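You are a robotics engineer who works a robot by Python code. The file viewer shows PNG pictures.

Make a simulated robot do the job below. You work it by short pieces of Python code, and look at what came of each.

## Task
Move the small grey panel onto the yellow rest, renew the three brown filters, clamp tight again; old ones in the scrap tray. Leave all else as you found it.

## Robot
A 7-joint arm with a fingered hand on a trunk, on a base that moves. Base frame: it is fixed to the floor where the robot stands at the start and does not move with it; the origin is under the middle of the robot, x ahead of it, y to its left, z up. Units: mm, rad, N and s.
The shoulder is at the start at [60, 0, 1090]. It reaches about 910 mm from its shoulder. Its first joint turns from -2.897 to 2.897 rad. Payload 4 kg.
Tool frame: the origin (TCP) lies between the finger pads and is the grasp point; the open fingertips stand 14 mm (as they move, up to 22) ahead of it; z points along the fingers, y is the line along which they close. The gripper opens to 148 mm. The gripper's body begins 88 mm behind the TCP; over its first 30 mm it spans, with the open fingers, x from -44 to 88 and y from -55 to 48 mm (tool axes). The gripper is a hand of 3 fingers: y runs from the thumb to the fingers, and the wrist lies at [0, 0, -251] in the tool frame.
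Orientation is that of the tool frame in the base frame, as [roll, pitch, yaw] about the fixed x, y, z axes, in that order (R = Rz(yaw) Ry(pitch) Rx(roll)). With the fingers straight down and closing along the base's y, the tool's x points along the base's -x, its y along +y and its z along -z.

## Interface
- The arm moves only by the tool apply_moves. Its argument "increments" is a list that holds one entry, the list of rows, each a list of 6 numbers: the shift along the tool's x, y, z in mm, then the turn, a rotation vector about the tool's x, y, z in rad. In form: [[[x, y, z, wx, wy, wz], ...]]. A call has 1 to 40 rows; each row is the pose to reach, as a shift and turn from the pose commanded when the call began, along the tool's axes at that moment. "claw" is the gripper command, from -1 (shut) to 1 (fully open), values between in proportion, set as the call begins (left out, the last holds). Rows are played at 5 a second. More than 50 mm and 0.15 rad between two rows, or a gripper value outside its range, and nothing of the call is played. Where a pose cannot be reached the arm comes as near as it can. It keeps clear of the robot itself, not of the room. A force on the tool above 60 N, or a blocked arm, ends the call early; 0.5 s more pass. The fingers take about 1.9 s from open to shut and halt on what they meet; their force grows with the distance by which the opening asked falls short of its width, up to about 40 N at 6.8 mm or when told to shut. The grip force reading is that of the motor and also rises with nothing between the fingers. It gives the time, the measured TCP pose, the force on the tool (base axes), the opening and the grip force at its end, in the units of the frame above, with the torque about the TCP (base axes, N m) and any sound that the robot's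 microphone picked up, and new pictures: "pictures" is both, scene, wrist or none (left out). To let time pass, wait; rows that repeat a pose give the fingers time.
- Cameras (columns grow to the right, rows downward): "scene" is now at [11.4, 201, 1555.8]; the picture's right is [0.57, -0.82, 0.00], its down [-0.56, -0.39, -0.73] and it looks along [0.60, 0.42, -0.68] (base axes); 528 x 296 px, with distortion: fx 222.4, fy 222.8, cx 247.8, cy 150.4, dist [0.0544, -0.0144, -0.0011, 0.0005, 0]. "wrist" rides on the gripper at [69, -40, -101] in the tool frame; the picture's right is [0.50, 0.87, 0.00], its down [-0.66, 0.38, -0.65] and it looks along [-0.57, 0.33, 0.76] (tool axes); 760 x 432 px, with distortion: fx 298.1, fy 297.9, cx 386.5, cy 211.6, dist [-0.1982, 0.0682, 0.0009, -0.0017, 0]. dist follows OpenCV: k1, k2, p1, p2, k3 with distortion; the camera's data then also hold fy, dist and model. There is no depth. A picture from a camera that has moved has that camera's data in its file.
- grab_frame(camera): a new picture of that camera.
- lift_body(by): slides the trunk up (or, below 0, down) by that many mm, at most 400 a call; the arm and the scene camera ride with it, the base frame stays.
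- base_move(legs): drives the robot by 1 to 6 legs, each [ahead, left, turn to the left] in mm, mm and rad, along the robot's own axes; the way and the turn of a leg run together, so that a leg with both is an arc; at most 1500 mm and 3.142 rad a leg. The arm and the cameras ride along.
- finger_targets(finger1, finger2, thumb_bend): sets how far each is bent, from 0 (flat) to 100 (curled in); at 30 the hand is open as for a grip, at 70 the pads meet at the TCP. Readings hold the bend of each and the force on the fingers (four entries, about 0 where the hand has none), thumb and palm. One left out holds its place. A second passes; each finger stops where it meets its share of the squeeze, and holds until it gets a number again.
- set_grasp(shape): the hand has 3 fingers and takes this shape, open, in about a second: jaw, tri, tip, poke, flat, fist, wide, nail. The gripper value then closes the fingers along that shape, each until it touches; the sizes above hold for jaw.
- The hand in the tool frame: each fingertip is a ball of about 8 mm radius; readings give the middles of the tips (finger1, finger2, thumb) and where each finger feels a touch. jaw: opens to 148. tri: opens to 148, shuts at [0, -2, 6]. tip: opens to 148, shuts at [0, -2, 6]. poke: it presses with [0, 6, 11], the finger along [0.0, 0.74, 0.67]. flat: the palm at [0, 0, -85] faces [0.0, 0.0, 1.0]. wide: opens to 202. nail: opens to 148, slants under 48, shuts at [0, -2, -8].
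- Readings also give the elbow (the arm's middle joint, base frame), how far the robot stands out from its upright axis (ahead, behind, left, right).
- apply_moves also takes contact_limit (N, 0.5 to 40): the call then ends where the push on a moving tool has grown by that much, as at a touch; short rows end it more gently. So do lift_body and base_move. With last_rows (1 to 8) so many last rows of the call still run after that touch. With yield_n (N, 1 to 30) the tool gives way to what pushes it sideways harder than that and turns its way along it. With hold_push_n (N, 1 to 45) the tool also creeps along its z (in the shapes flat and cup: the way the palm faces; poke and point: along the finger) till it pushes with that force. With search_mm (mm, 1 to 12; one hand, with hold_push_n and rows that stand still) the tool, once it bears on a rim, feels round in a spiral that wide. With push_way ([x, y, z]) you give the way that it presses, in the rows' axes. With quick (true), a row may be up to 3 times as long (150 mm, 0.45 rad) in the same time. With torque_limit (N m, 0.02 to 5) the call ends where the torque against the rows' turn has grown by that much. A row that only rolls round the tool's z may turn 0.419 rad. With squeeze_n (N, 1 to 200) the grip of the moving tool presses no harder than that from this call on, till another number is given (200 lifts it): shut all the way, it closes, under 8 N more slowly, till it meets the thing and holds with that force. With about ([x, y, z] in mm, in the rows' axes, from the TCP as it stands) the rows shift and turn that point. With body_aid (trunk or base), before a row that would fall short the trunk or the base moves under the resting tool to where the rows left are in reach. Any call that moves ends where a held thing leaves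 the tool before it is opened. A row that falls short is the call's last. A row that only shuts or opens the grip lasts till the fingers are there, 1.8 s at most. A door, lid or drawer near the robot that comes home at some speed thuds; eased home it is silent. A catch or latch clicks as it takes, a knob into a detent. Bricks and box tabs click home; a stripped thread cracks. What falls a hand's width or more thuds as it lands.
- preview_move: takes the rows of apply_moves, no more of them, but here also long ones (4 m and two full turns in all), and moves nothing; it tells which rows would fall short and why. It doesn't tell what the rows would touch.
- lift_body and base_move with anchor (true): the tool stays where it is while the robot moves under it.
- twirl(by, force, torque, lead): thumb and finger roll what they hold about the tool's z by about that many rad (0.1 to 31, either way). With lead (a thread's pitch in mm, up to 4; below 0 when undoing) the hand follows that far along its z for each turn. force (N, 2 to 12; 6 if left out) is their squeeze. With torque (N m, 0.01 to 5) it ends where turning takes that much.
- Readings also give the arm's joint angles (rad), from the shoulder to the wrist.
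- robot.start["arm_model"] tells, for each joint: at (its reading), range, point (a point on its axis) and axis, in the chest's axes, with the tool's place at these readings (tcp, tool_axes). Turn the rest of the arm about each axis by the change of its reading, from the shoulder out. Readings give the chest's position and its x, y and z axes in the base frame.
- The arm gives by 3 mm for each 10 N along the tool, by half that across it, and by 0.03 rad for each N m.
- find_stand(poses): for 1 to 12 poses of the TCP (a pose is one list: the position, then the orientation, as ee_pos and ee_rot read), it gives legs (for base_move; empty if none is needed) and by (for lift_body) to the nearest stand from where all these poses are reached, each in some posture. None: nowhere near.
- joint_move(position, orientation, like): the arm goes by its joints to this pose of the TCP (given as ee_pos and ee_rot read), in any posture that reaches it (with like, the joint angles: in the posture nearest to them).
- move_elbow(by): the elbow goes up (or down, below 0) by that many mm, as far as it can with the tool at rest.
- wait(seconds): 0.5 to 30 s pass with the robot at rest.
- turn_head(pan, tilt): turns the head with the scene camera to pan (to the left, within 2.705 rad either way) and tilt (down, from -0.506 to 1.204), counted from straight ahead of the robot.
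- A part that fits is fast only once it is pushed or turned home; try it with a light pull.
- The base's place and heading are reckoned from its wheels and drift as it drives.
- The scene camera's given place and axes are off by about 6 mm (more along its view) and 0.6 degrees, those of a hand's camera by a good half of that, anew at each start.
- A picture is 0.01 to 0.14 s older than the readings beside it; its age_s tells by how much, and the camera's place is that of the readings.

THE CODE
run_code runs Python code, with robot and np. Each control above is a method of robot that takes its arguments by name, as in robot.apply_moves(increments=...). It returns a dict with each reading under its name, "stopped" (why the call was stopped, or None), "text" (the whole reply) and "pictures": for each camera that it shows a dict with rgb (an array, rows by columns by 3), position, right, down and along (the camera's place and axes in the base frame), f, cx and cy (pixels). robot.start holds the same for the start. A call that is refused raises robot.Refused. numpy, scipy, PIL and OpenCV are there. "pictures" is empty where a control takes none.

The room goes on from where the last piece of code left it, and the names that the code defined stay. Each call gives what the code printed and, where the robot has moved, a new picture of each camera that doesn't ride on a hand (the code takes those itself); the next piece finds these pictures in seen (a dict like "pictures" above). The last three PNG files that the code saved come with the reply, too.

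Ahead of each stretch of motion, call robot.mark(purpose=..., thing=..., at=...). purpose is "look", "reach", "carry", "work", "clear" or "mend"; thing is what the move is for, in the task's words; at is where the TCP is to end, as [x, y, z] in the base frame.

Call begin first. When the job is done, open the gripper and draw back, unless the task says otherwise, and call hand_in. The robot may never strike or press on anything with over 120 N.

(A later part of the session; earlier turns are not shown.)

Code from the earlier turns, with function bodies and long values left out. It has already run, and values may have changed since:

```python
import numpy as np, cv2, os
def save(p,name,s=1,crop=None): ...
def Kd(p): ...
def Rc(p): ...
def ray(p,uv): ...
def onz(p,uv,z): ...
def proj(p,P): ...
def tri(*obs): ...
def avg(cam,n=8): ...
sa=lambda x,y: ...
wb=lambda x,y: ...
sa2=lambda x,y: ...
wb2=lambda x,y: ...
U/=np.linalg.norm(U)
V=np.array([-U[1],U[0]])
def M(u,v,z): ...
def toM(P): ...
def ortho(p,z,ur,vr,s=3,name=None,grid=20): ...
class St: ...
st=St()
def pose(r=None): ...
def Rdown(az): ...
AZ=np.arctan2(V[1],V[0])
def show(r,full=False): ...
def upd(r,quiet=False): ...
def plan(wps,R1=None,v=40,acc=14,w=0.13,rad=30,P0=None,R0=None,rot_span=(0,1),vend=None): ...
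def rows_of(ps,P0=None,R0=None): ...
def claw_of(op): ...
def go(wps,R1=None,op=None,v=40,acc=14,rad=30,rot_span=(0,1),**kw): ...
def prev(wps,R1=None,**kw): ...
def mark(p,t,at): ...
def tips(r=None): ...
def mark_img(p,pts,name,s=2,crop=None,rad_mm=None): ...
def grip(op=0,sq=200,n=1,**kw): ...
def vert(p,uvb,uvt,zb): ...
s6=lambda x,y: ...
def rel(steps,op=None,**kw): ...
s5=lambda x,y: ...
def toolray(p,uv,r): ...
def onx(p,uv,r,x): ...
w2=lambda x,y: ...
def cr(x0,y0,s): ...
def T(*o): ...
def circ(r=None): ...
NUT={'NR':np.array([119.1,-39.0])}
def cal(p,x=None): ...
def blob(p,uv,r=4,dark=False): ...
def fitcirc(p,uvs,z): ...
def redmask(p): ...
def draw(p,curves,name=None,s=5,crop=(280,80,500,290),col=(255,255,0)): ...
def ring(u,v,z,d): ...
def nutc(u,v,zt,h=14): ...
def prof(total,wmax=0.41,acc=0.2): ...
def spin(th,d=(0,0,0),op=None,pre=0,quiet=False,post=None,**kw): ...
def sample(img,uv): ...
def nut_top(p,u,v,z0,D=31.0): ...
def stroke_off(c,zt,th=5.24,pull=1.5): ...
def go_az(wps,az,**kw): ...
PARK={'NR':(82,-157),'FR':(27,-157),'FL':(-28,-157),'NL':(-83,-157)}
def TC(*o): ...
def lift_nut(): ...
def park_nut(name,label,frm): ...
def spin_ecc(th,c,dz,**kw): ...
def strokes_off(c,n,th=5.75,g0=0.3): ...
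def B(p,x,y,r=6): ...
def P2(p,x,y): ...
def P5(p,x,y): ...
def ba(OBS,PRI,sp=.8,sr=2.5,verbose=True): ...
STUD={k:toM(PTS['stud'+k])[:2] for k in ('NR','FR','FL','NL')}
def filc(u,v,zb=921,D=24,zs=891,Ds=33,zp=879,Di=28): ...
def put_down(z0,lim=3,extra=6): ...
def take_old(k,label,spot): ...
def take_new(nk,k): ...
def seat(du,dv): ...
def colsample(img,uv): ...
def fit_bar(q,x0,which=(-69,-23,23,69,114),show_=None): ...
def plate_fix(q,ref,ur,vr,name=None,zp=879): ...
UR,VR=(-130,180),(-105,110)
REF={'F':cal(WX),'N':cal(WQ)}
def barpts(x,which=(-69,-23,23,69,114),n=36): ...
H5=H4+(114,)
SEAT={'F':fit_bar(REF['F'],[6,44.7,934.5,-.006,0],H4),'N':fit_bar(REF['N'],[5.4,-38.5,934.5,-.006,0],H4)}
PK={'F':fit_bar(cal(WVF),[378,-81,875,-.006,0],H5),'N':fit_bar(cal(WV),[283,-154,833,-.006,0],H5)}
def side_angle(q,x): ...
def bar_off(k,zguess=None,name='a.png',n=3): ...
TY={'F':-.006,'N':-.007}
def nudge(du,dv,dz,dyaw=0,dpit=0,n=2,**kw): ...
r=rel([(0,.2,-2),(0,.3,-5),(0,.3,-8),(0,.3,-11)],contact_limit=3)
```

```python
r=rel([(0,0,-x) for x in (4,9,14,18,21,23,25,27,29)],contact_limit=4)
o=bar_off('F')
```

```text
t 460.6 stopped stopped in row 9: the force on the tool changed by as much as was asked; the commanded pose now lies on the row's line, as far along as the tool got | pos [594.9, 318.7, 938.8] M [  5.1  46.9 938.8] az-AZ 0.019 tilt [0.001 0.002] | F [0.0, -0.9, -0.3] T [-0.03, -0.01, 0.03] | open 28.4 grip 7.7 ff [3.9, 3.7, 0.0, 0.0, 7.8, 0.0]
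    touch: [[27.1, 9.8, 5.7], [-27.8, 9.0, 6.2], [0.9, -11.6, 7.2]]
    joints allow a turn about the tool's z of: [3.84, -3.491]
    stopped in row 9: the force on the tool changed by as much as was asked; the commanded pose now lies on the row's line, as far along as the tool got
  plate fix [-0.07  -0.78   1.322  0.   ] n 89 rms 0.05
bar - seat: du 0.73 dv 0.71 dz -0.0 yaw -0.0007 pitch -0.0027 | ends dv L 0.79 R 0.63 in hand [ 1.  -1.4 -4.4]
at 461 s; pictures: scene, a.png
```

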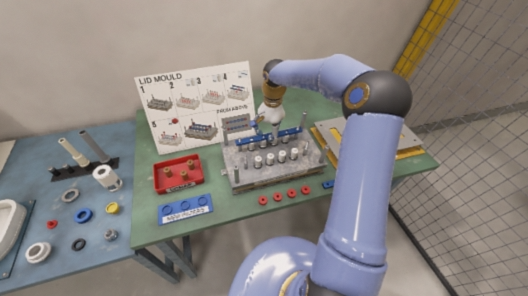

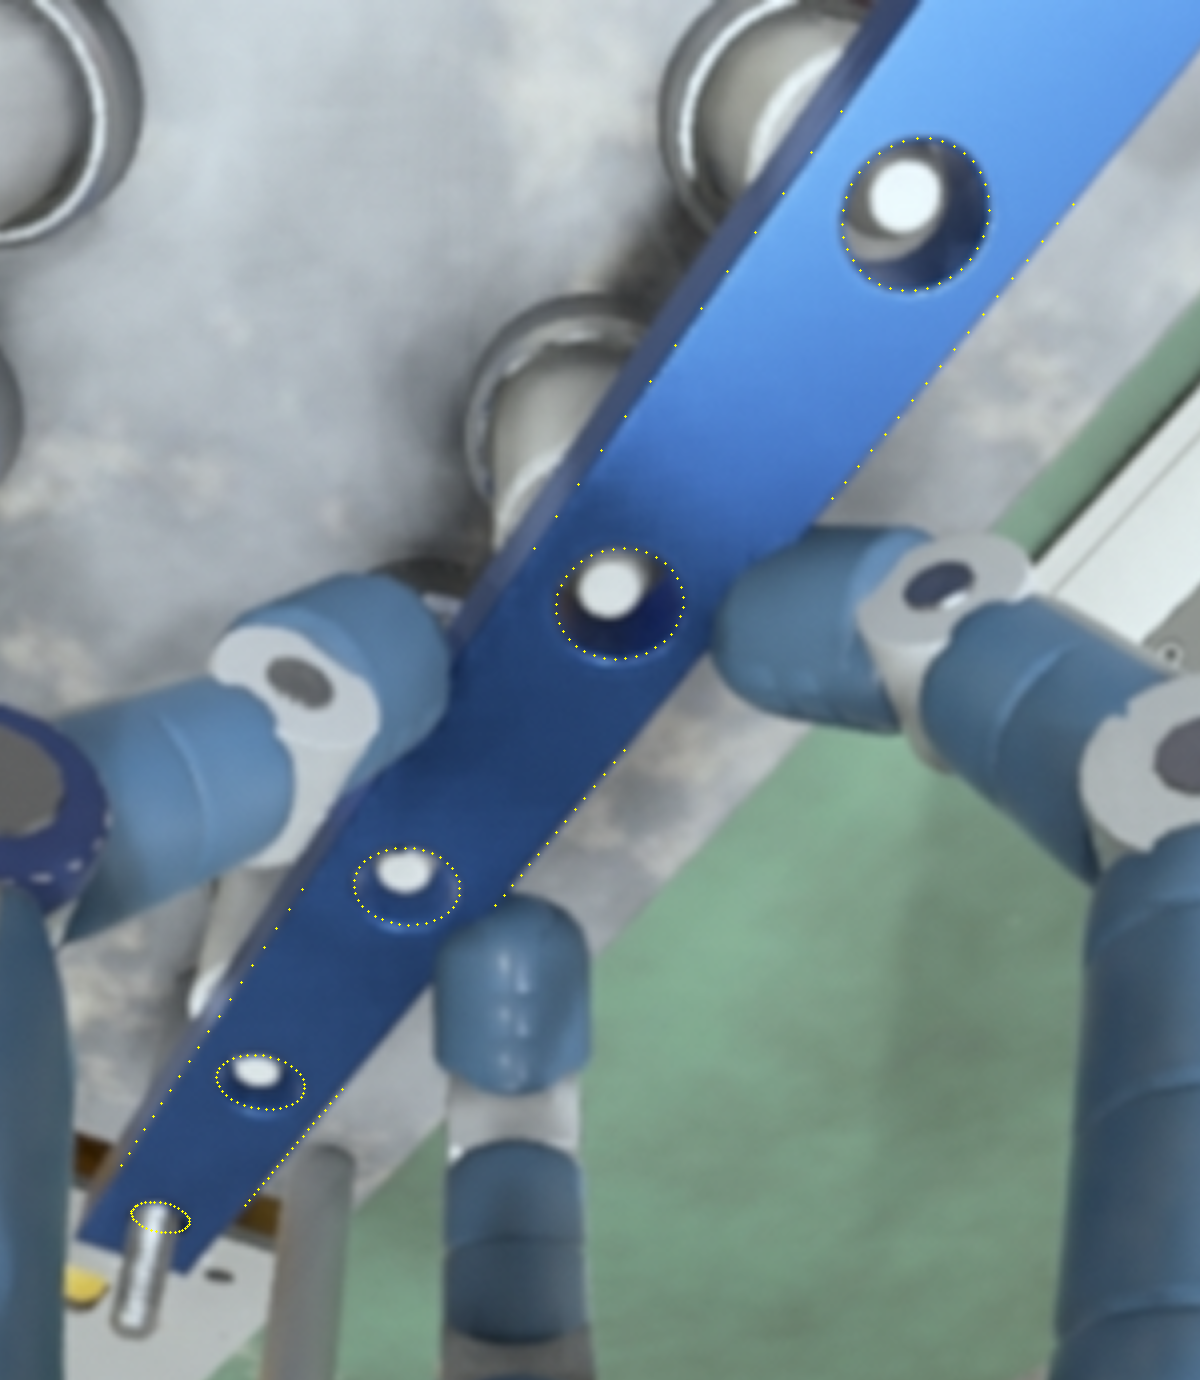

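```python
mark('clear','blue clamp bar, far',pose()[0])
r=upd(robot.apply_moves(increments=[[[0,0,0,0,0,0]]],claw=claw_of(80)))
mark('reach','blue clamp bar, near',M(PK['N'][0],PK['N'][1],837.5))
P=toM(pose()[0])
r=go_az([M(P[0],P[1],1008),M(PK['N'][0],PK['N'][1],1008),M(PK['N'][0],PK['N'][1],860)],-0.003,rad=45)
W=avg('wrist',3); xN=fit_bar(cal(W),PK['N'],H5,'a.png'); print(xN,xN[:3]-toM(pose()[0]))
```

```text
t 462.3 stopped None | pos [594.3, 318.9, 938.4] M [  4.7  46.4 938.4] az-AZ 0.019 tilt [0.001 0.002] | F [-0.1, 0.6, 0.6] T [-0.01, 0.03, 0.01] | open 83.9 grip 0.1 ff [0.0, 0.0, 0.0, 0.1, 0.0, 0.0]
    mean force: [0.13, -0.01, 0.03]
    joints allow a turn about the tool's z of: [3.84, -3.491]
t 466.2 stopped None | pos [475.5, -1.7, 861.2] M [ 281.  -155.   861.2] az-AZ -0.006 tilt [-0.    -0.002] | F [-0.1, 1.0, 0.5] T [-0.02, 0.0, -0.02] | open 79.9 grip 0.1 ff [0.0, 0.1, 0.1, 0.0, 0.0, 0.1]
    joints allow a turn about the tool's z of: [4.538, -2.967]
[ 282.042 -155.051  831.65    -0.005    0.001] [  1.042  -0.051 -29.55 ]
at 466 s; pictures: scene, a.png
```

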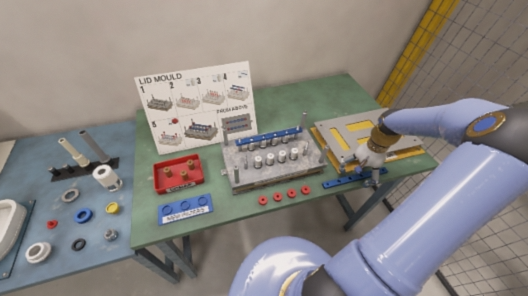

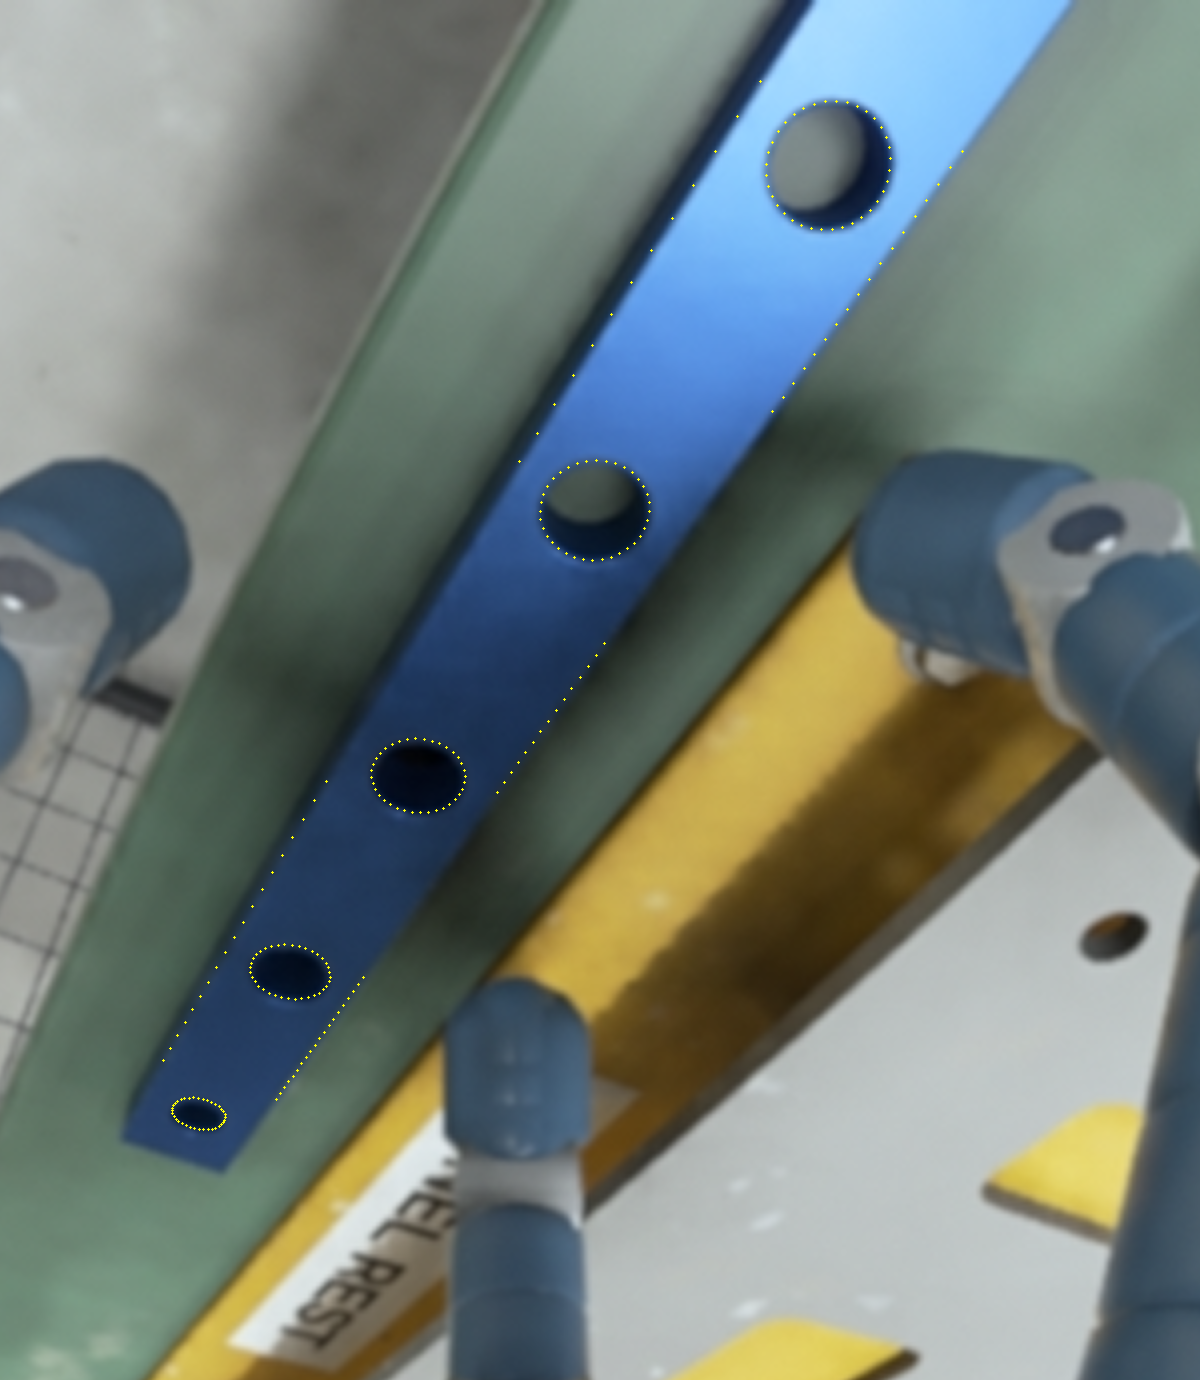

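```python
import inspect
print(st.bo, st.az, PK, TY, SEAT, STUD, NUT, PARK)
W=avg('wrist',3); x=fit_bar(cal(W),PK['N'],H5,'a.png'); P=toM(pose()[0]); print(x, P, x[:3]-P)
save(W,'b.png',1.5)
```

```text
[-0.3 -0.5 -5. ] -0.003 {'F': array([378.191, -80.713, 872.033,  -0.014,  -0.001]), 'N': array([ 282.389, -155.28 ,  831.215,   -0.003,    0.001])} {'F': -0.006, 'N': -0.007} {'F': array([  5.364,  44.821, 934.402,  -0.006,  -0.009]), 'N': array([  4.945, -38.738, 933.158,  -0.01 ,  -0.001])} {'NR': array([119.7, -39. ]), 'FR': array([119.9,  44.8]), 'FL': array([-108.3,   46.2]), 'NL': array([-108.9,  -38.1])} {'NR': array([119.1, -39. ]), 'FR': array([119.7,  45.1]), 'FL': array([-107.5,   45.9]), 'NL': array([-108.5,  -37.2])} {'NR': (81.9, -155.2), 'FR': (np.float64(27.4), np.float64(-155.3)), 'FL': (np.float64(-25.1), np.float64(-153.8)), 'NL': (np.float64(-78.2), np.float64(-152.3))}
[ 282.043 -155.036  831.617   -0.005    0.001] [ 281.  -155.   861.2] [  1.043  -0.036 -29.583]
at 466 s; pictures: a.png, b.png
```

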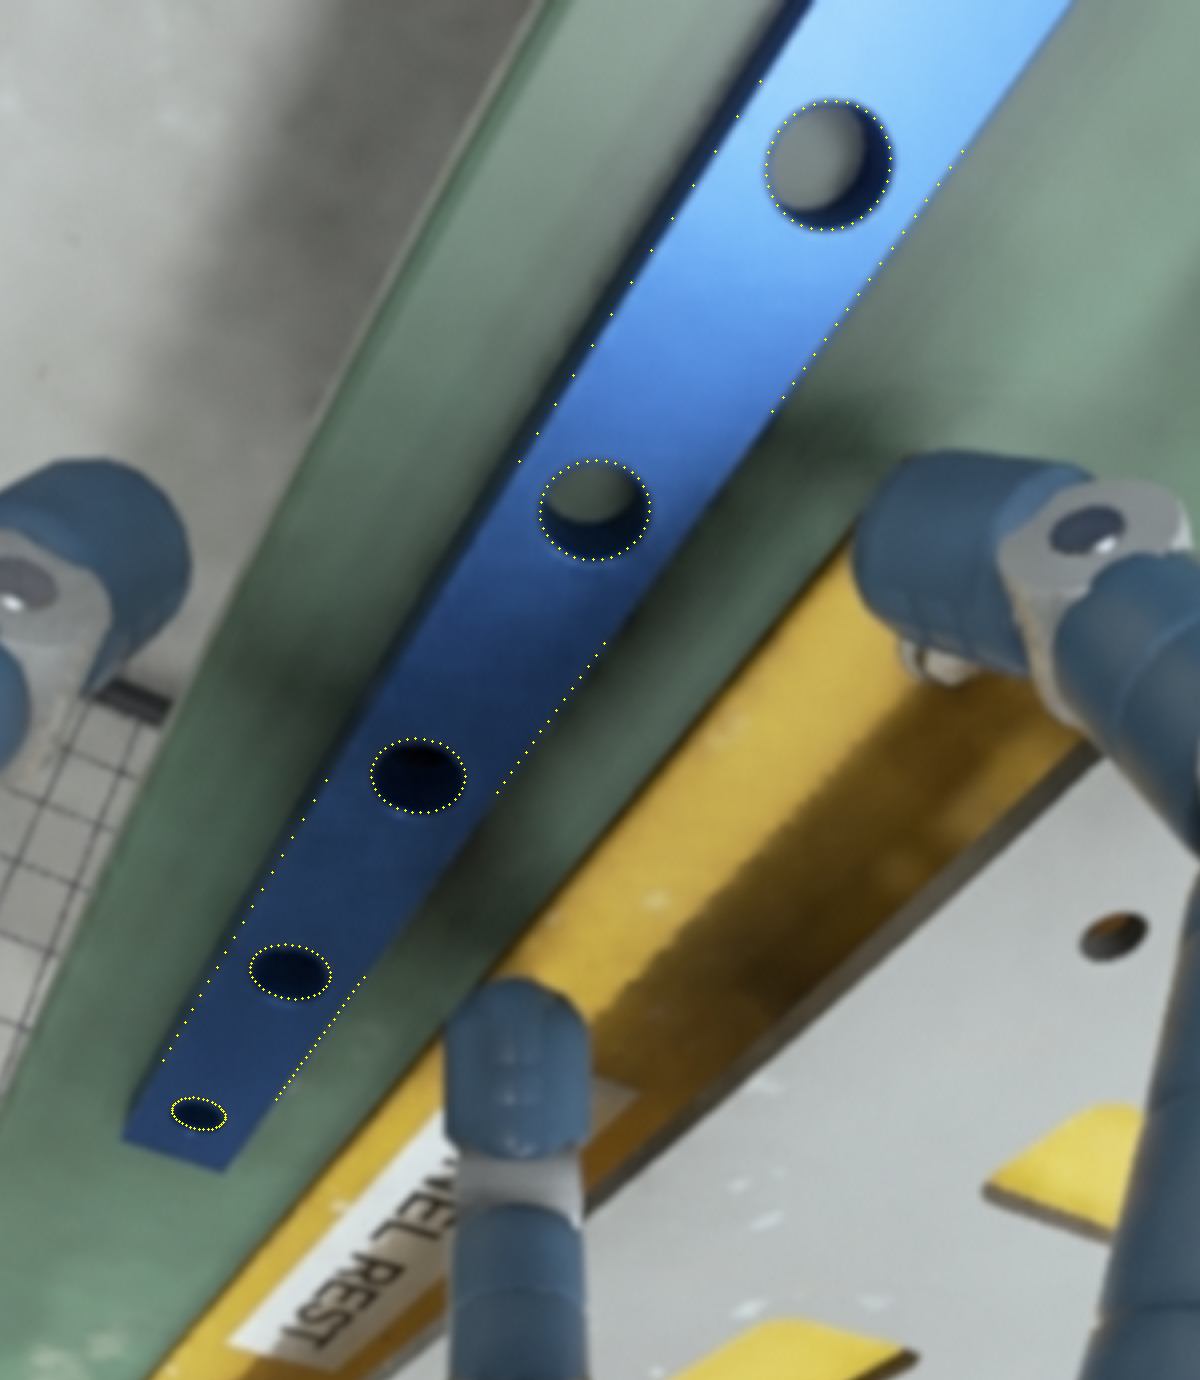

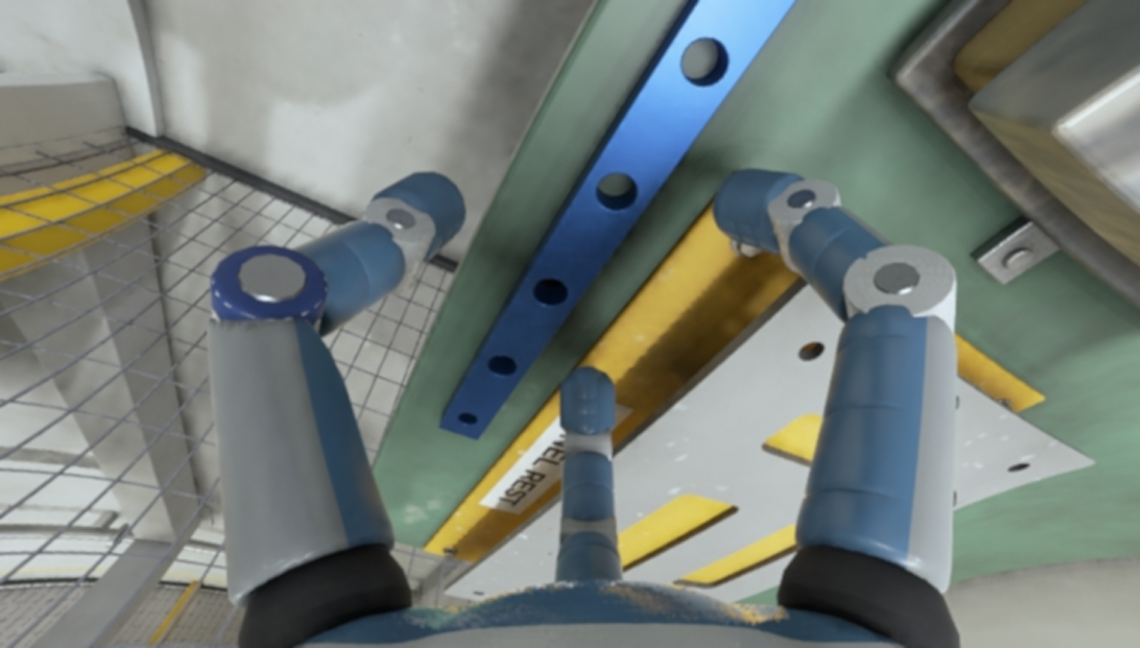

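```python
mark('reach','near clamp bar',M(282,-155,837.3))
r=rel([(0.4,0,-8),(0.8,0,-16),(0.8,0,-21),(0.8,0,-24)],contact_limit=3)
W=avg('wrist',3); x=fit_bar(cal(W),PK['N'],H5,'a.png'); P=toM(pose()[0]); print(x, P, x[:3]-P)
print(r['fingertips'], r['bend'])
```

```text
t 467.7 stopped None | pos [475.5, -3.0, 837.1] M [ 282.2 -155.4  837.1] az-AZ -0.009 tilt [-0.002  0.002] | F [-0.4, 0.4, -0.2] T [-0.03, -0.03, 0.0] | open 79.9 grip 0.0 ff [0.0, 0.1, 0.0, 0.0, 0.1, 0.1]
    joints allow a turn about the tool's z of: [4.538, -2.967]
[ 282.874 -155.159  832.424   -0.003    0.   ] [ 282.2 -155.4  837.1] [ 0.674  0.241 -4.676]
[[42.2, 23.8, 6.7], [-41.7, 23.7, 6.7], [0.4, -47.9, 6.2]] [48.0, 48.0, 49.0]
at 468 s; pictures: scene, a.png
```

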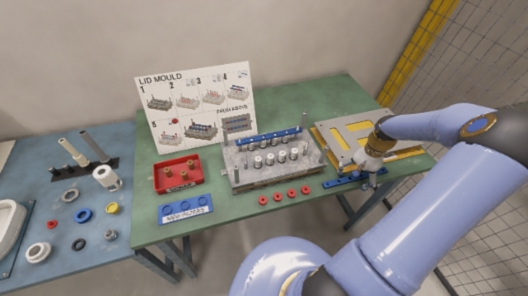

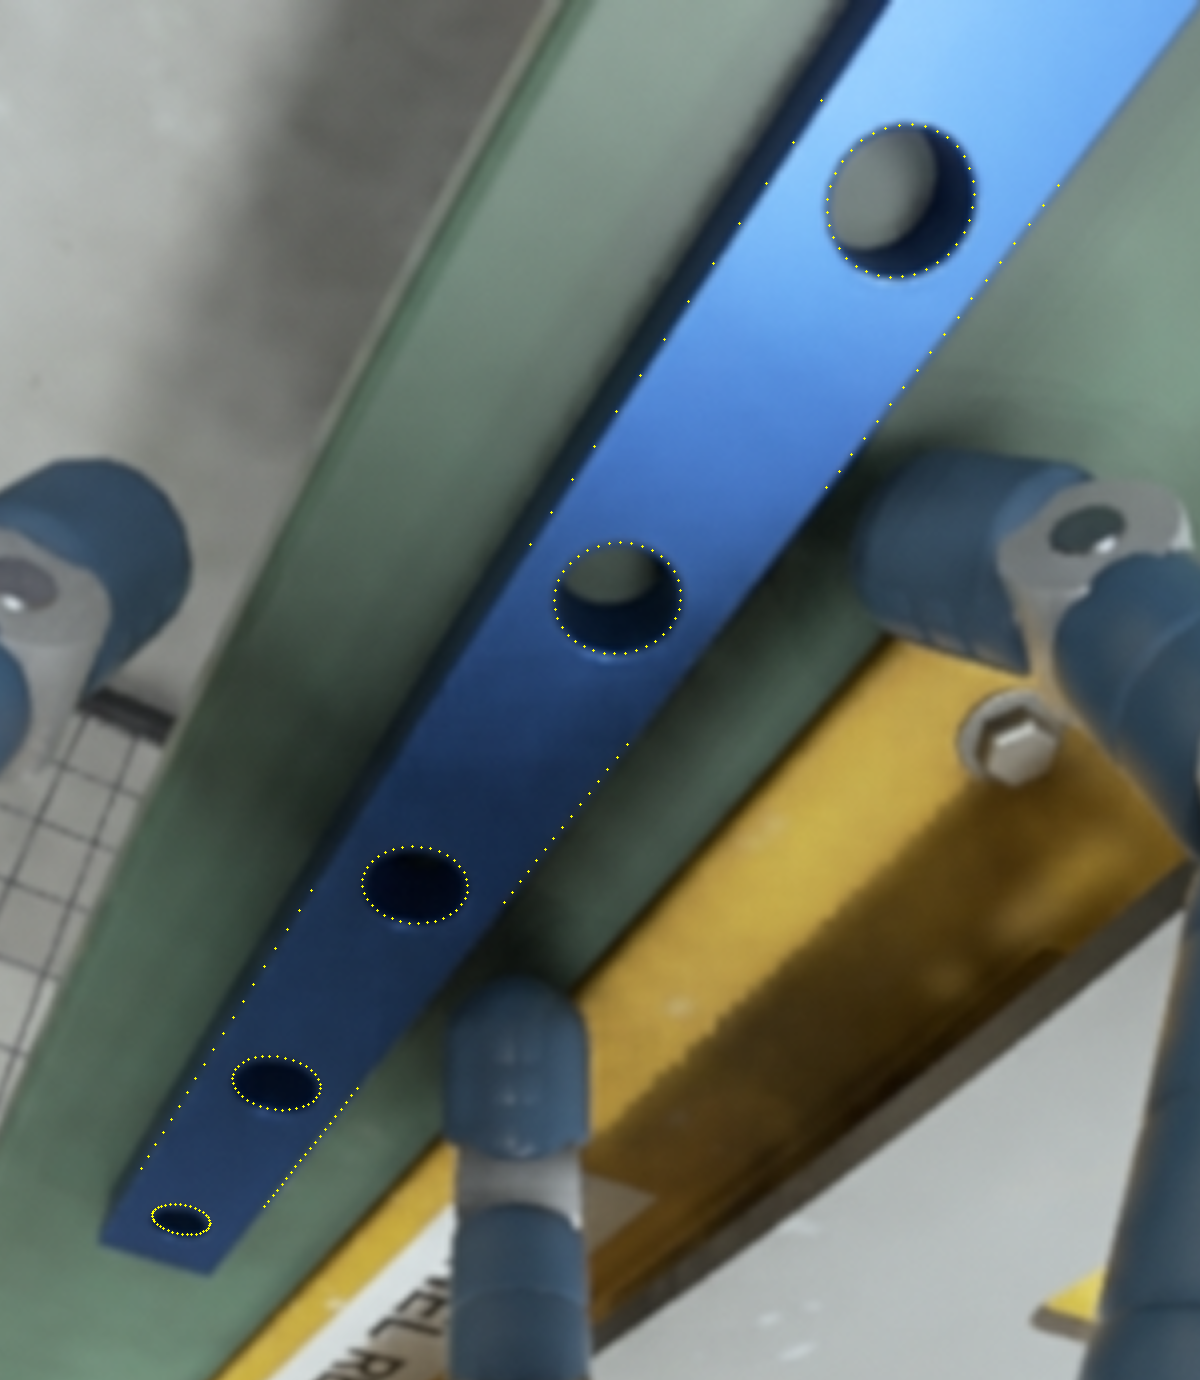

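```python
r=upd(robot.finger_targets(finger1=58,finger2=58,thumb_bend=75))
r=upd(robot.wait(1.0)); print(r['fingertips'], r['bend'])
W=avg('wrist',3); x=fit_bar(cal(W),PK['N'],H5,'a.png'); P=toM(pose()[0]); print(x, P, x[:3]-P)
```

```text
t 469.0 stopped None | pos [475.7, -2.9, 837.1] M [ 282.2 -155.1  837.1] az-AZ -0.009 tilt [-0.     0.002] | F [1.1, -1.1, 0.1] T [0.0, 0.01, -0.02] | open 37.1 grip 0.2 ff [0.2, 0.1, 0.1, 0.1, 0.0, 0.0]
    mean force: [-0.05, 0.35, -0.21]
Traceback (most recent call last):
  File "code90", line 2, in <module>
    r=upd(robot.wait(1.0)); print(r['fingertips'], r['bend'])
          ~~~~~~~~~~^^^^^
TypeError: Robot.__getattr__.<locals>.call() takes 0 positional arguments but 1 was given
at 469 s; pictures: scene
```

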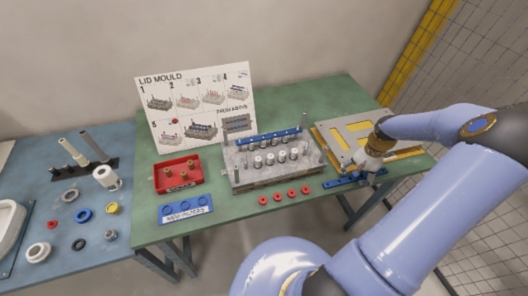

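```python
r=upd(robot.wait(seconds=0.6)); print(r['fingertips'], r['bend'])
W=avg('wrist',3); x=fit_bar(cal(W),PK['N'],H5,'a.png'); P=toM(pose()[0]); print(x, P, x[:3]-P)
```

```text
t 469.7 stopped None | pos [475.2, -3.2, 837.4] M [ 282.3 -155.7  837.4] az-AZ -0.009 tilt [-0.002 -0.   ] | F [-1.5, -0.2, 1.0] T [-0.01, 0.03, -0.01] | open 29.4 grip 2.8 ff [1.2, 1.2, 0.1, 0.1, 3.6, 0.0]
    mean force: [-0.22, -0.04, 0.16]
    touch: [[27.9, 10.9, 5.7], [-28.1, 10.1, 5.7], [0.0, -11.7, 7.9]]
[[29.0, 16.7, 6.2], [-27.3, 16.2, 6.1], [0.1, -17.7, 8.1]] [57.0, 57.0, 67.0]
[ 282.75  -155.448  832.575   -0.013   -0.   ] [ 282.3 -155.7  837.4] [ 0.45   0.252 -4.825]
at 470 s; pictures: scene, a.png
```

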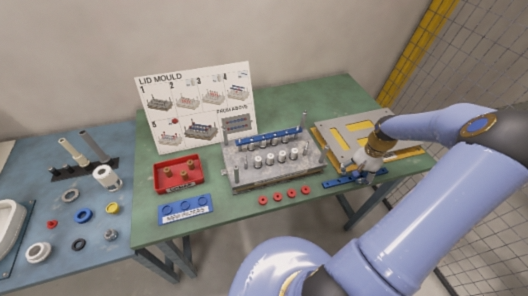

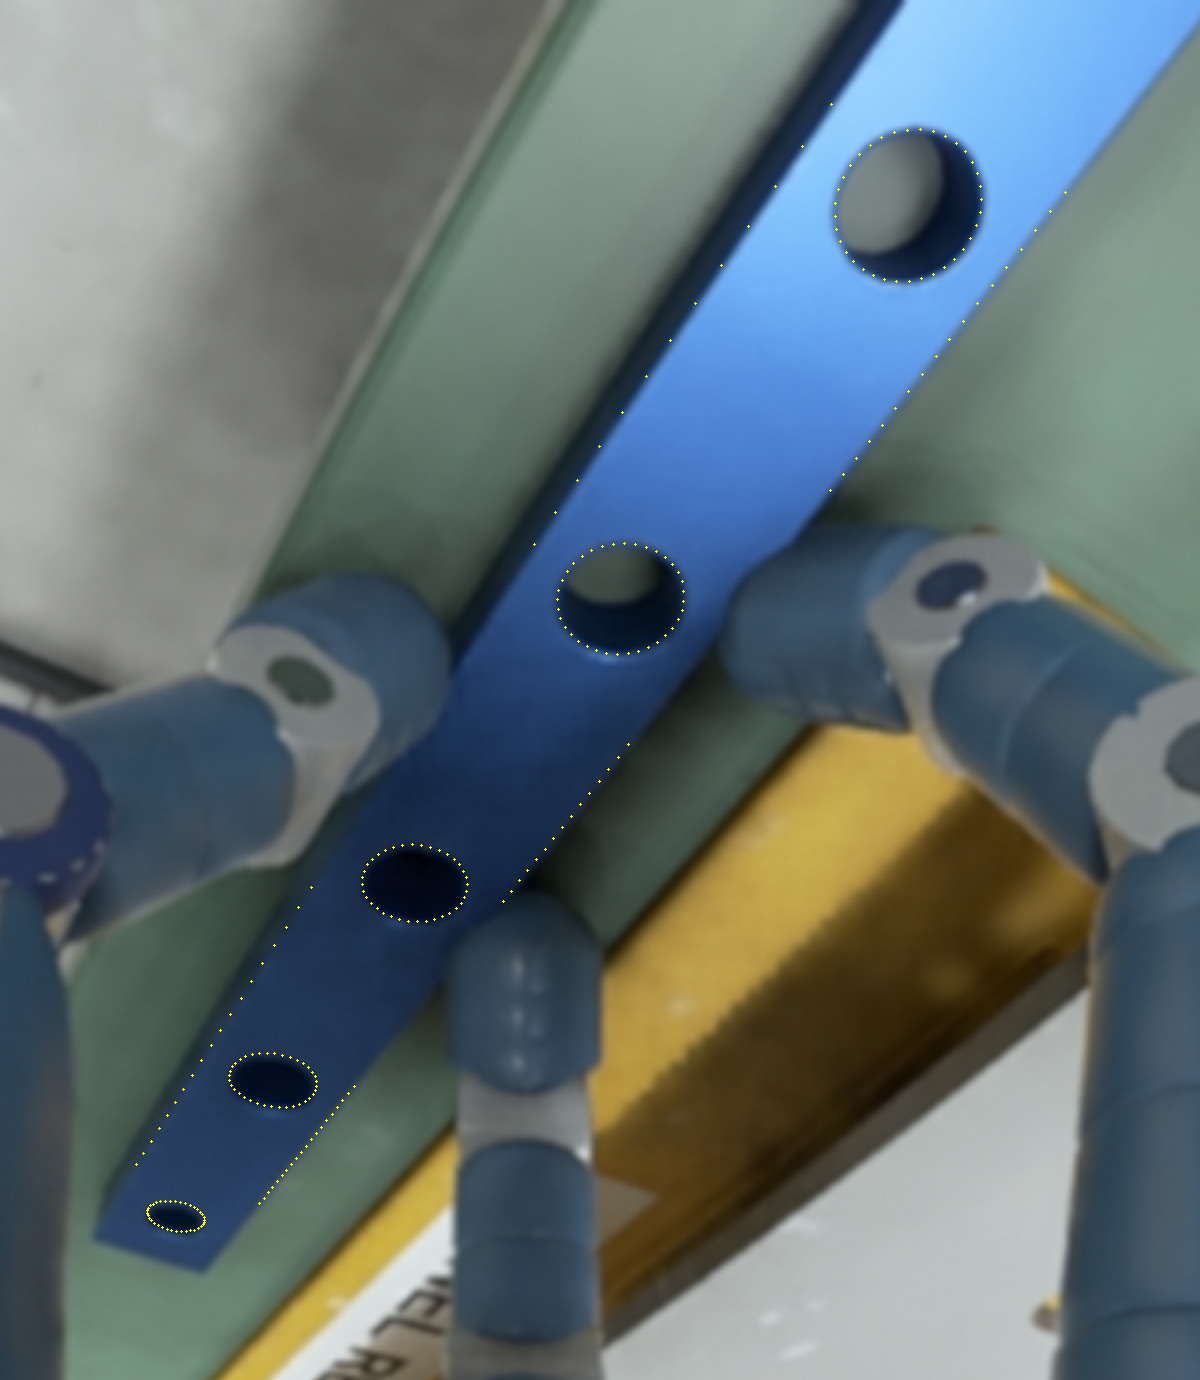

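```python
for l in st.log[-22:]:
    print(l['t'],toM(np.array(l['ee_pos'])),l['opening'],l['grip_force'],l['finger forces'],l['bend'],l['fingertips'],l['contact_force'])
r=robot.grab_frame(camera='wrist'); print(r['text'])
```

```text
430.1 [-389.  -128.2  894.8] 40.4 0.0 [0.2, 0.1, 0.0, 0.0, 0.0, 0.0] [59.0, 59.0, 59.0] [[23.2, 14.1, 6.2], [-24.9, 13.9, 6.6], [-0.2, -27.7, 5.9]] [-0.6, -0.2, 0.3]
431.9 [-387.3 -125.5  864.1] 40.4 0.0 [0.0, 0.1, 0.1, 0.0, 0.1, 0.1] [59.0, 59.0, 59.0] [[23.2, 14.1, 6.2], [-24.9, 13.9, 6.6], [-0.2, -27.7, 5.9]] [0.8, -0.1, 0.3]
433.2 [-387.4 -125.2  864.2] 19.6 10.2 [6.3, 6.5, 0.0, 0.0, 5.9, 0.0] [65.0, 65.0, 64.0] [[15.5, 9.1, 5.4], [-14.4, 8.5, 6.1], [0.4, -18.5, 6.2]] [-0.7, -1.0, 0.6]
437.3 [-15.4  49.6 936.7] 19.9 10.0 [8.9, 8.5, 0.1, 0.0, 8.9, 0.0] [65.0, 66.0, 64.0] [[14.8, 8.1, 5.5], [-13.7, 7.6, 5.6], [0.1, -18.3, 6.4]] [-0.6, 0.6, -1.0]
439.8 [-15.7  45.3 920. ] 20.7 10.2 [9.5, 9.2, 0.0, 0.1, 10.3, 0.1] [65.0, 66.0, 64.0] [[14.8, 8.1, 5.5], [-13.7, 7.6, 5.6], [-0.1, -18.0, 5.3]] [0.4, 0.4, 1.3]
441.0 [-14.4  44.5 920. ] 36.4 0.1 [0.1, 0.1, 0.0, 0.0, 0.1, 0.0] [60.0, 60.0, 60.0] [[23.2, 12.7, 6.6], [-22.1, 12.6, 5.2], [-0.1, -25.5, 5.5]] [-1.0, 0.0, 0.2]
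444.9 [376.4 -82.9 910.4] 36.6 0.0 [0.0, 0.0, 0.0, 0.1, 0.0, 0.1] [60.0, 60.0, 60.0] [[23.2, 12.7, 6.6], [-22.1, 12.6, 5.2], [-0.1, -25.5, 5.5]] [0.3, 0.9, 0.1]
446.7 [380.3 -79.7 881.3] 84.1 0.1 [0.0, 0.0, 0.0, 0.0, 0.0, 0.0] [48.0, 47.0, 47.0] [[43.1, 25.0, 5.7], [-42.4, 25.3, 6.5], [0.0, -50.1, 6.3]] [0.7, 0.0, 1.3]
447.4 [378.6 -78.7 878.1] 84.1 0.1 [0.0, 0.0, 0.1, 0.0, 0.1, 0.0] [48.0, 47.0, 47.0] [[43.1, 25.0, 5.7], [-42.4, 25.3, 6.5], [0.0, -50.1, 6.3]] [-1.2, 0.0, -0.2]
448.6 [377.9 -79.  877.4] 40.2 1.3 [0.2, 0.2, 0.1, 0.0, 1.4, 0.1] [56.0, 56.0, 61.0] [[29.3, 17.3, 6.5], [-29.1, 18.1, 5.5], [0.4, -29.8, 9.1]] [-0.6, 0.4, 1.6]
449.7 [377.1 -80.1 877. ] 31.1 2.7 [0.6, 0.4, 0.0, 0.0, 4.7, 0.0] [57.0, 57.0, 66.0] [[28.4, 16.2, 6.3], [-28.1, 16.6, 5.9], [-0.4, -19.7, 8.4]] [-3.0, 0.6, 0.9]
450.4 [376.5 -80.5 876.5] 30.4 2.6 [0.7, 0.7, 0.0, 0.0, 3.0, 0.1] [57.0, 57.0, 66.0] [[28.4, 16.2, 6.3], [-28.9, 16.4, 4.6], [-0.6, -20.5, 8.2]] [-2.2, 0.4, 0.0]
452.4 [377.7 -78.1 894.3] 29.0 6.6 [3.8, 3.3, 0.0, 0.1, 7.0, 0.1] [57.0, 57.0, 67.0] [[26.5, 18.3, 6.9], [-29.3, 15.6, 6.5], [-0.5, -17.1, 6.9]] [-0.6, 0.6, -2.6]
456.5 [  6.6  42.8 978.9] 28.5 6.5 [3.6, 3.5, 0.0, 0.1, 7.2, 0.1] [57.0, 57.0, 67.0] [[27.3, 17.3, 5.6], [-28.8, 15.4, 6.3], [0.0, -16.4, 8.5]] [0.6, 0.4, -1.8]
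457.1 [  4.7  46.1 975.2] 28.5 7.0 [3.7, 3.6, 0.1, 0.0, 7.2, 0.0] [57.0, 57.0, 67.0] [[27.3, 17.3, 5.6], [-28.8, 15.4, 6.3], [0.0, -16.4, 8.5]] [-0.5, -0.6, -2.9]
458.2 [  3.9  46.1 964.2] 28.5 7.1 [3.7, 3.5, 0.0, 0.0, 7.2, 0.0] [57.0, 57.0, 66.0] [[26.8, 15.7, 6.3], [-28.8, 15.4, 6.3], [-0.2, -17.8, 8.5]] [0.1, -1.0, -1.5]
460.6 [  5.1  46.9 938.8] 28.4 7.7 [3.9, 3.7, 0.0, 0.0, 7.8, 0.0] [57.0, 57.0, 66.0] [[26.8, 15.7, 6.3], [-28.8, 15.4, 6.3], [-0.2, -17.8, 8.5]] [0.0, -0.9, -0.3]
462.3 [  4.7  46.4 938.4] 83.9 0.1 [0.0, 0.0, 0.0, 0.1, 0.0, 0.0] [46.0, 46.0, 49.0] [[44.4, 25.2, 6.2], [-45.2, 25.5, 5.8], [0.4, -47.9, 6.2]] [-0.1, 0.6, 0.6]
466.2 [ 281.  -155.   861.2] 79.9 0.1 [0.0, 0.1, 0.1, 0.0, 0.0, 0.1] [48.0, 48.0, 49.0] [[42.2, 23.8, 6.7], [-41.7, 23.7, 6.7], [0.4, -47.9, 6.2]] [-0.1, 1.0, 0.5]
467.7 [ 282.2 -155.4  837.1] 79.9 0.0 [0.0, 0.1, 0.0, 0.0, 0.1, 0.1] [48.0, 48.0, 49.0] [[42.2, 23.8, 6.7], [-41.7, 23.7, 6.7], [0.4, -47.9, 6.2]] [-0.4, 0.4, -0.2]
469.0 [ 282.2 -155.1  837.1] 37.1 0.2 [0.2, 0.1, 0.1, 0.1, 0.0, 0.0] [57.0, 56.0, 62.0] [[28.2, 17.0, 6.1], [-29.3, 17.6, 5.8], [-0.1, -28.0, 8.8]] [1.1, -1.1, 0.1]
469.7 [ 282.3 -155.7  837.4] 29.4 2.8 [1.2, 1.2, 0.1, 0.1, 3.6, 0.0] [57.0, 57.0, 67.0] [[29.0, 16.7, 6.2], [-27.3, 16.2, 6.1], [0.1, -17.7, 8.1]] [-1.5, -0.2, 1.0]
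taken
at 470 s; pictures: none, as the robot has not moved
```

```python
mark('carry','near clamp bar',M(5,-38.7,939))
r=rel([(0,0,1),(0,0,2),(0,0,3.5),(0,0,5.5),(0,0,8),(0,0,12),(0,0,16),(0,0,18)])
P=toM(pose()[0]); W=avg('wrist',3); x=fit_bar(cal(W),[P[0]+.4,P[1],P[2]-5,-.013,0],H5,'a.png'); print(x, P, x[:3]-P)
st.bo=x[:3]-P
R=pose()[1]; azn=(np.arctan2(R[1,1],R[0,1])-AZ+np.pi)%(2*np.pi)-np.pi; print('skew',x[3]-azn)
```

```text
t 471.8 stopped None | pos [475.8, -3.4, 855.3] M [ 282.7 -155.2  855.3] az-AZ -0.009 tilt [-0.002  0.002] | F [1.3, 0.5, -1.9] T [-0.05, -0.01, 0.0] | open 29.0 grip 6.0 ff [2.7, 3.0, 0.0, 0.0, 5.9, 0.0]
    touch: [[29.1, 10.3, 6.8], [-26.8, 11.2, 6.2], [0.3, -12.2, 9.3]]
    joints allow a turn about the tool's z of: [4.538, -2.967]
[ 282.589 -156.942  849.581    0.007    0.017] [ 282.7 -155.2  855.3] [-0.111 -1.742 -5.719]
skew 0.0156827105683623
at 472 s; pictures: scene, a.png
```

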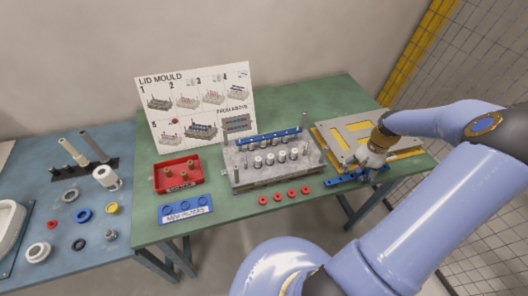

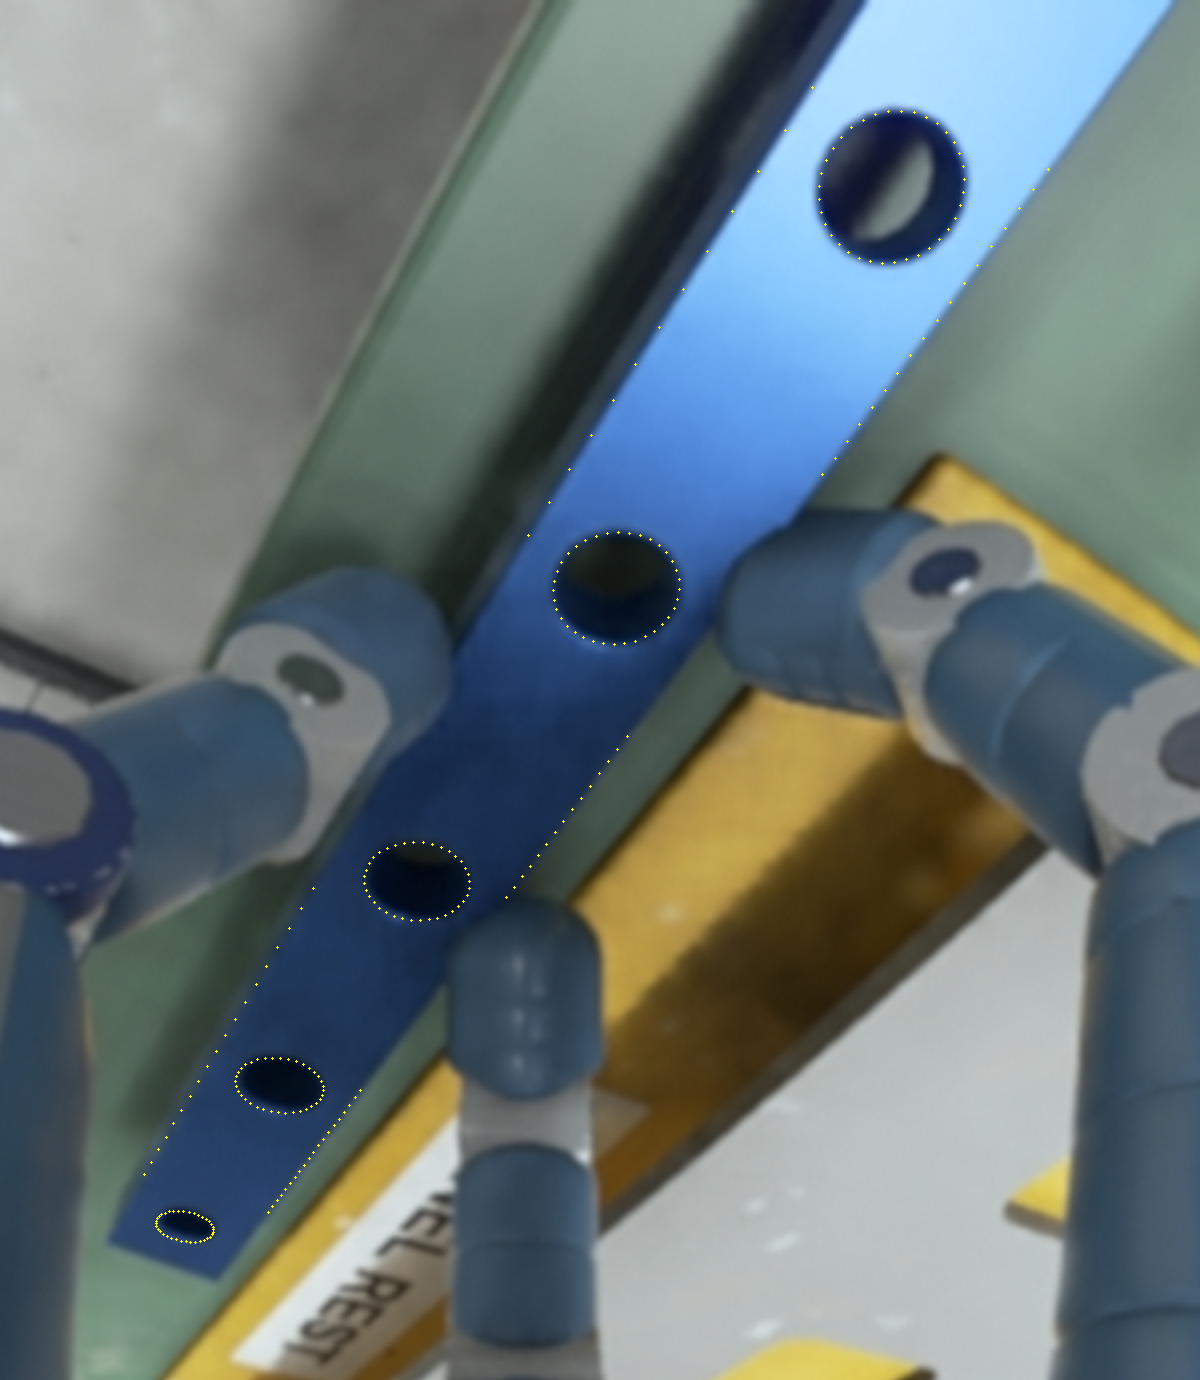

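```python
st.az=-0.009
r=go_az([M(278,-155,975),M(200,-125,1014),M(5,-37,1014),M(5,-37,980)],-0.023,v=32,acc=8,rad=50)
o=bar_off('N')
```

```text
t 475.8 stopped None | pos [513.4, 297.1, 979.3] M [  3.7 -37.4 979.3] az-AZ -0.018 tilt [-0.    -0.005] | F [0.6, -0.8, -1.1] T [0.02, 0.01, 0.0] | open 29.1 grip 6.1 ff [2.7, 2.9, 0.0, 0.0, 5.8, 0.1]
    touch: [[28.6, 9.9, 7.2], [-27.1, 11.2, 6.3], [0.5, -12.1, 9.4]]
    joints allow a turn about the tool's z of: [3.142, -3.665]
  plate fix [-0.267 -0.869 -0.562  0.001] n 52 rms 0.08
bar - seat: du -0.82 dv -0.05 dz 38.7 yaw 0.0083 pitch 0.0105 | ends dv L -0.99 R 0.90 in hand [ 0.4 -1.4 -7.4]
at 476 s; pictures: scene, a.png
```

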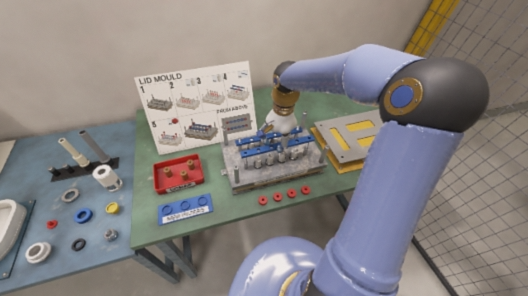

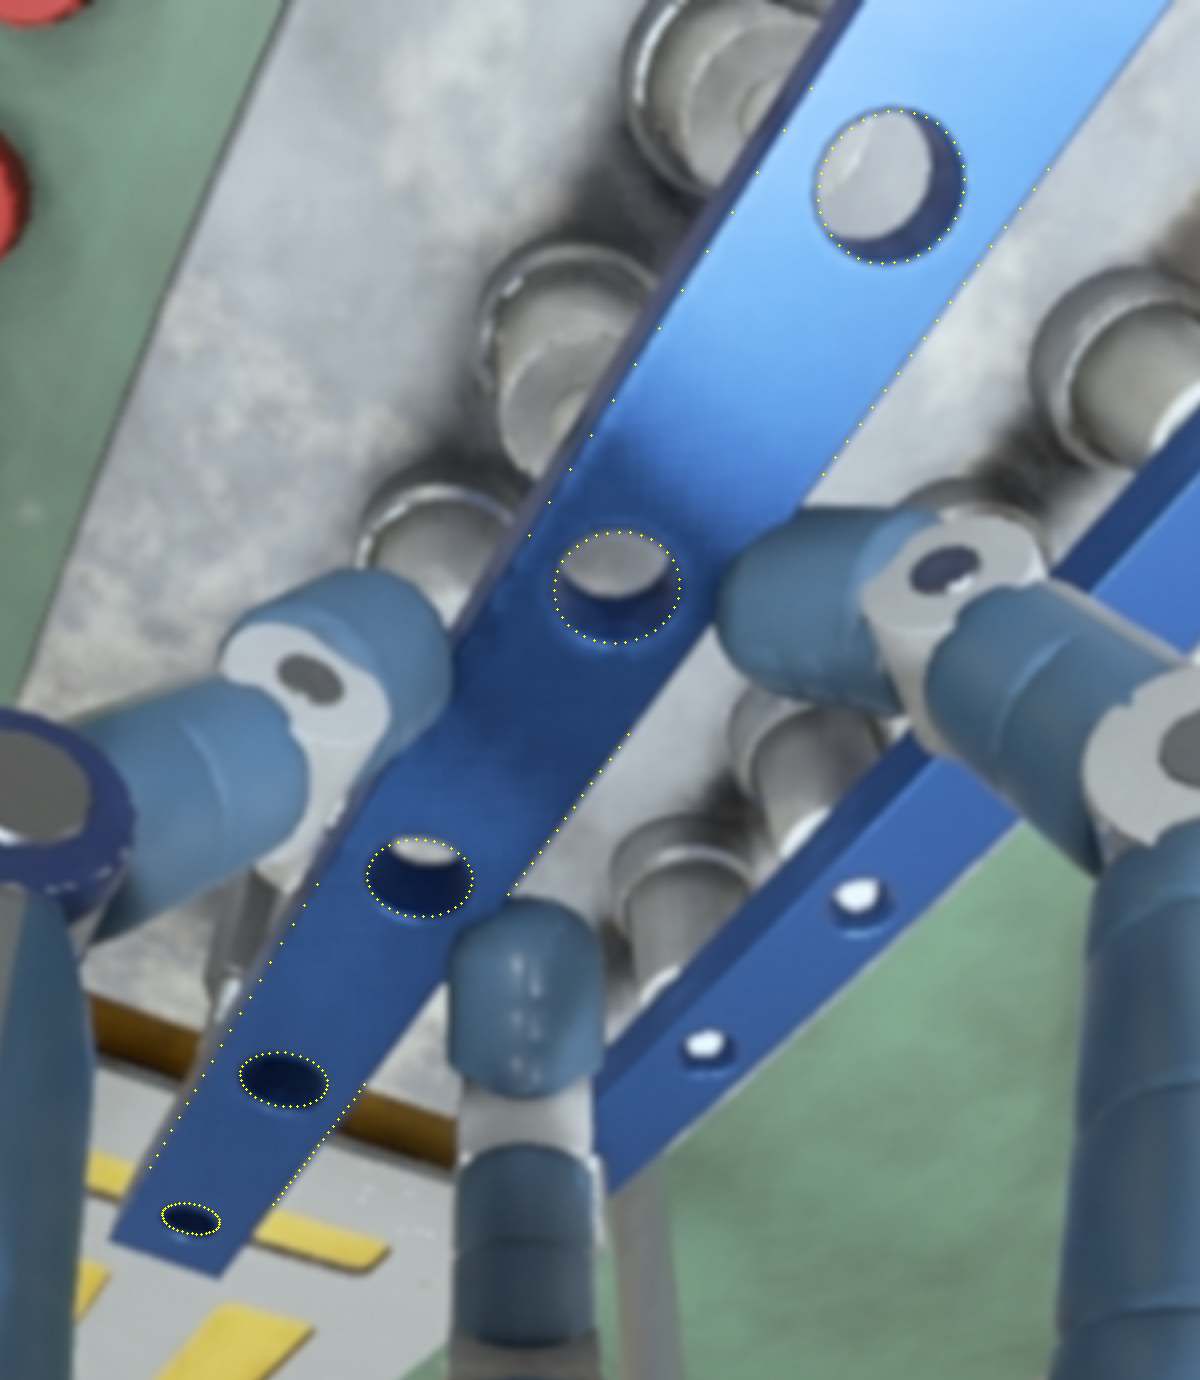

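```python
r=nudge(0.8,0.05,-3.7,-0.008,-0.007)
o=bar_off('N')
```

```text
t 476.4 stopped None | pos [512.6, 294.2, 976.5] M [  6.3 -38.9 976.5] az-AZ -0.028 tilt [-0.001  0.002] | F [-0.1, 0.2, -1.7] T [0.01, 0.0, -0.02] | open 29.1 grip 5.5 ff [2.6, 2.8, 0.0, 0.1, 5.8, 0.0]
    touch: [[28.5, 10.0, 5.9], [-26.1, 10.8, 5.5], [0.3, -12.3, 9.4]]
    joints allow a turn about the tool's z of: [3.142, -3.665]
  plate fix [-0.324 -0.972 -0.089  0.003] n 55 rms 0.07
bar - seat: du -0.38 dv 0.09 dz 35.7 yaw 0.0008 pitch 0.0035 | ends dv L 0.00 R 0.19 in hand [-1.7  0.3 -7.6]
at 476 s; pictures: scene, a.png
```

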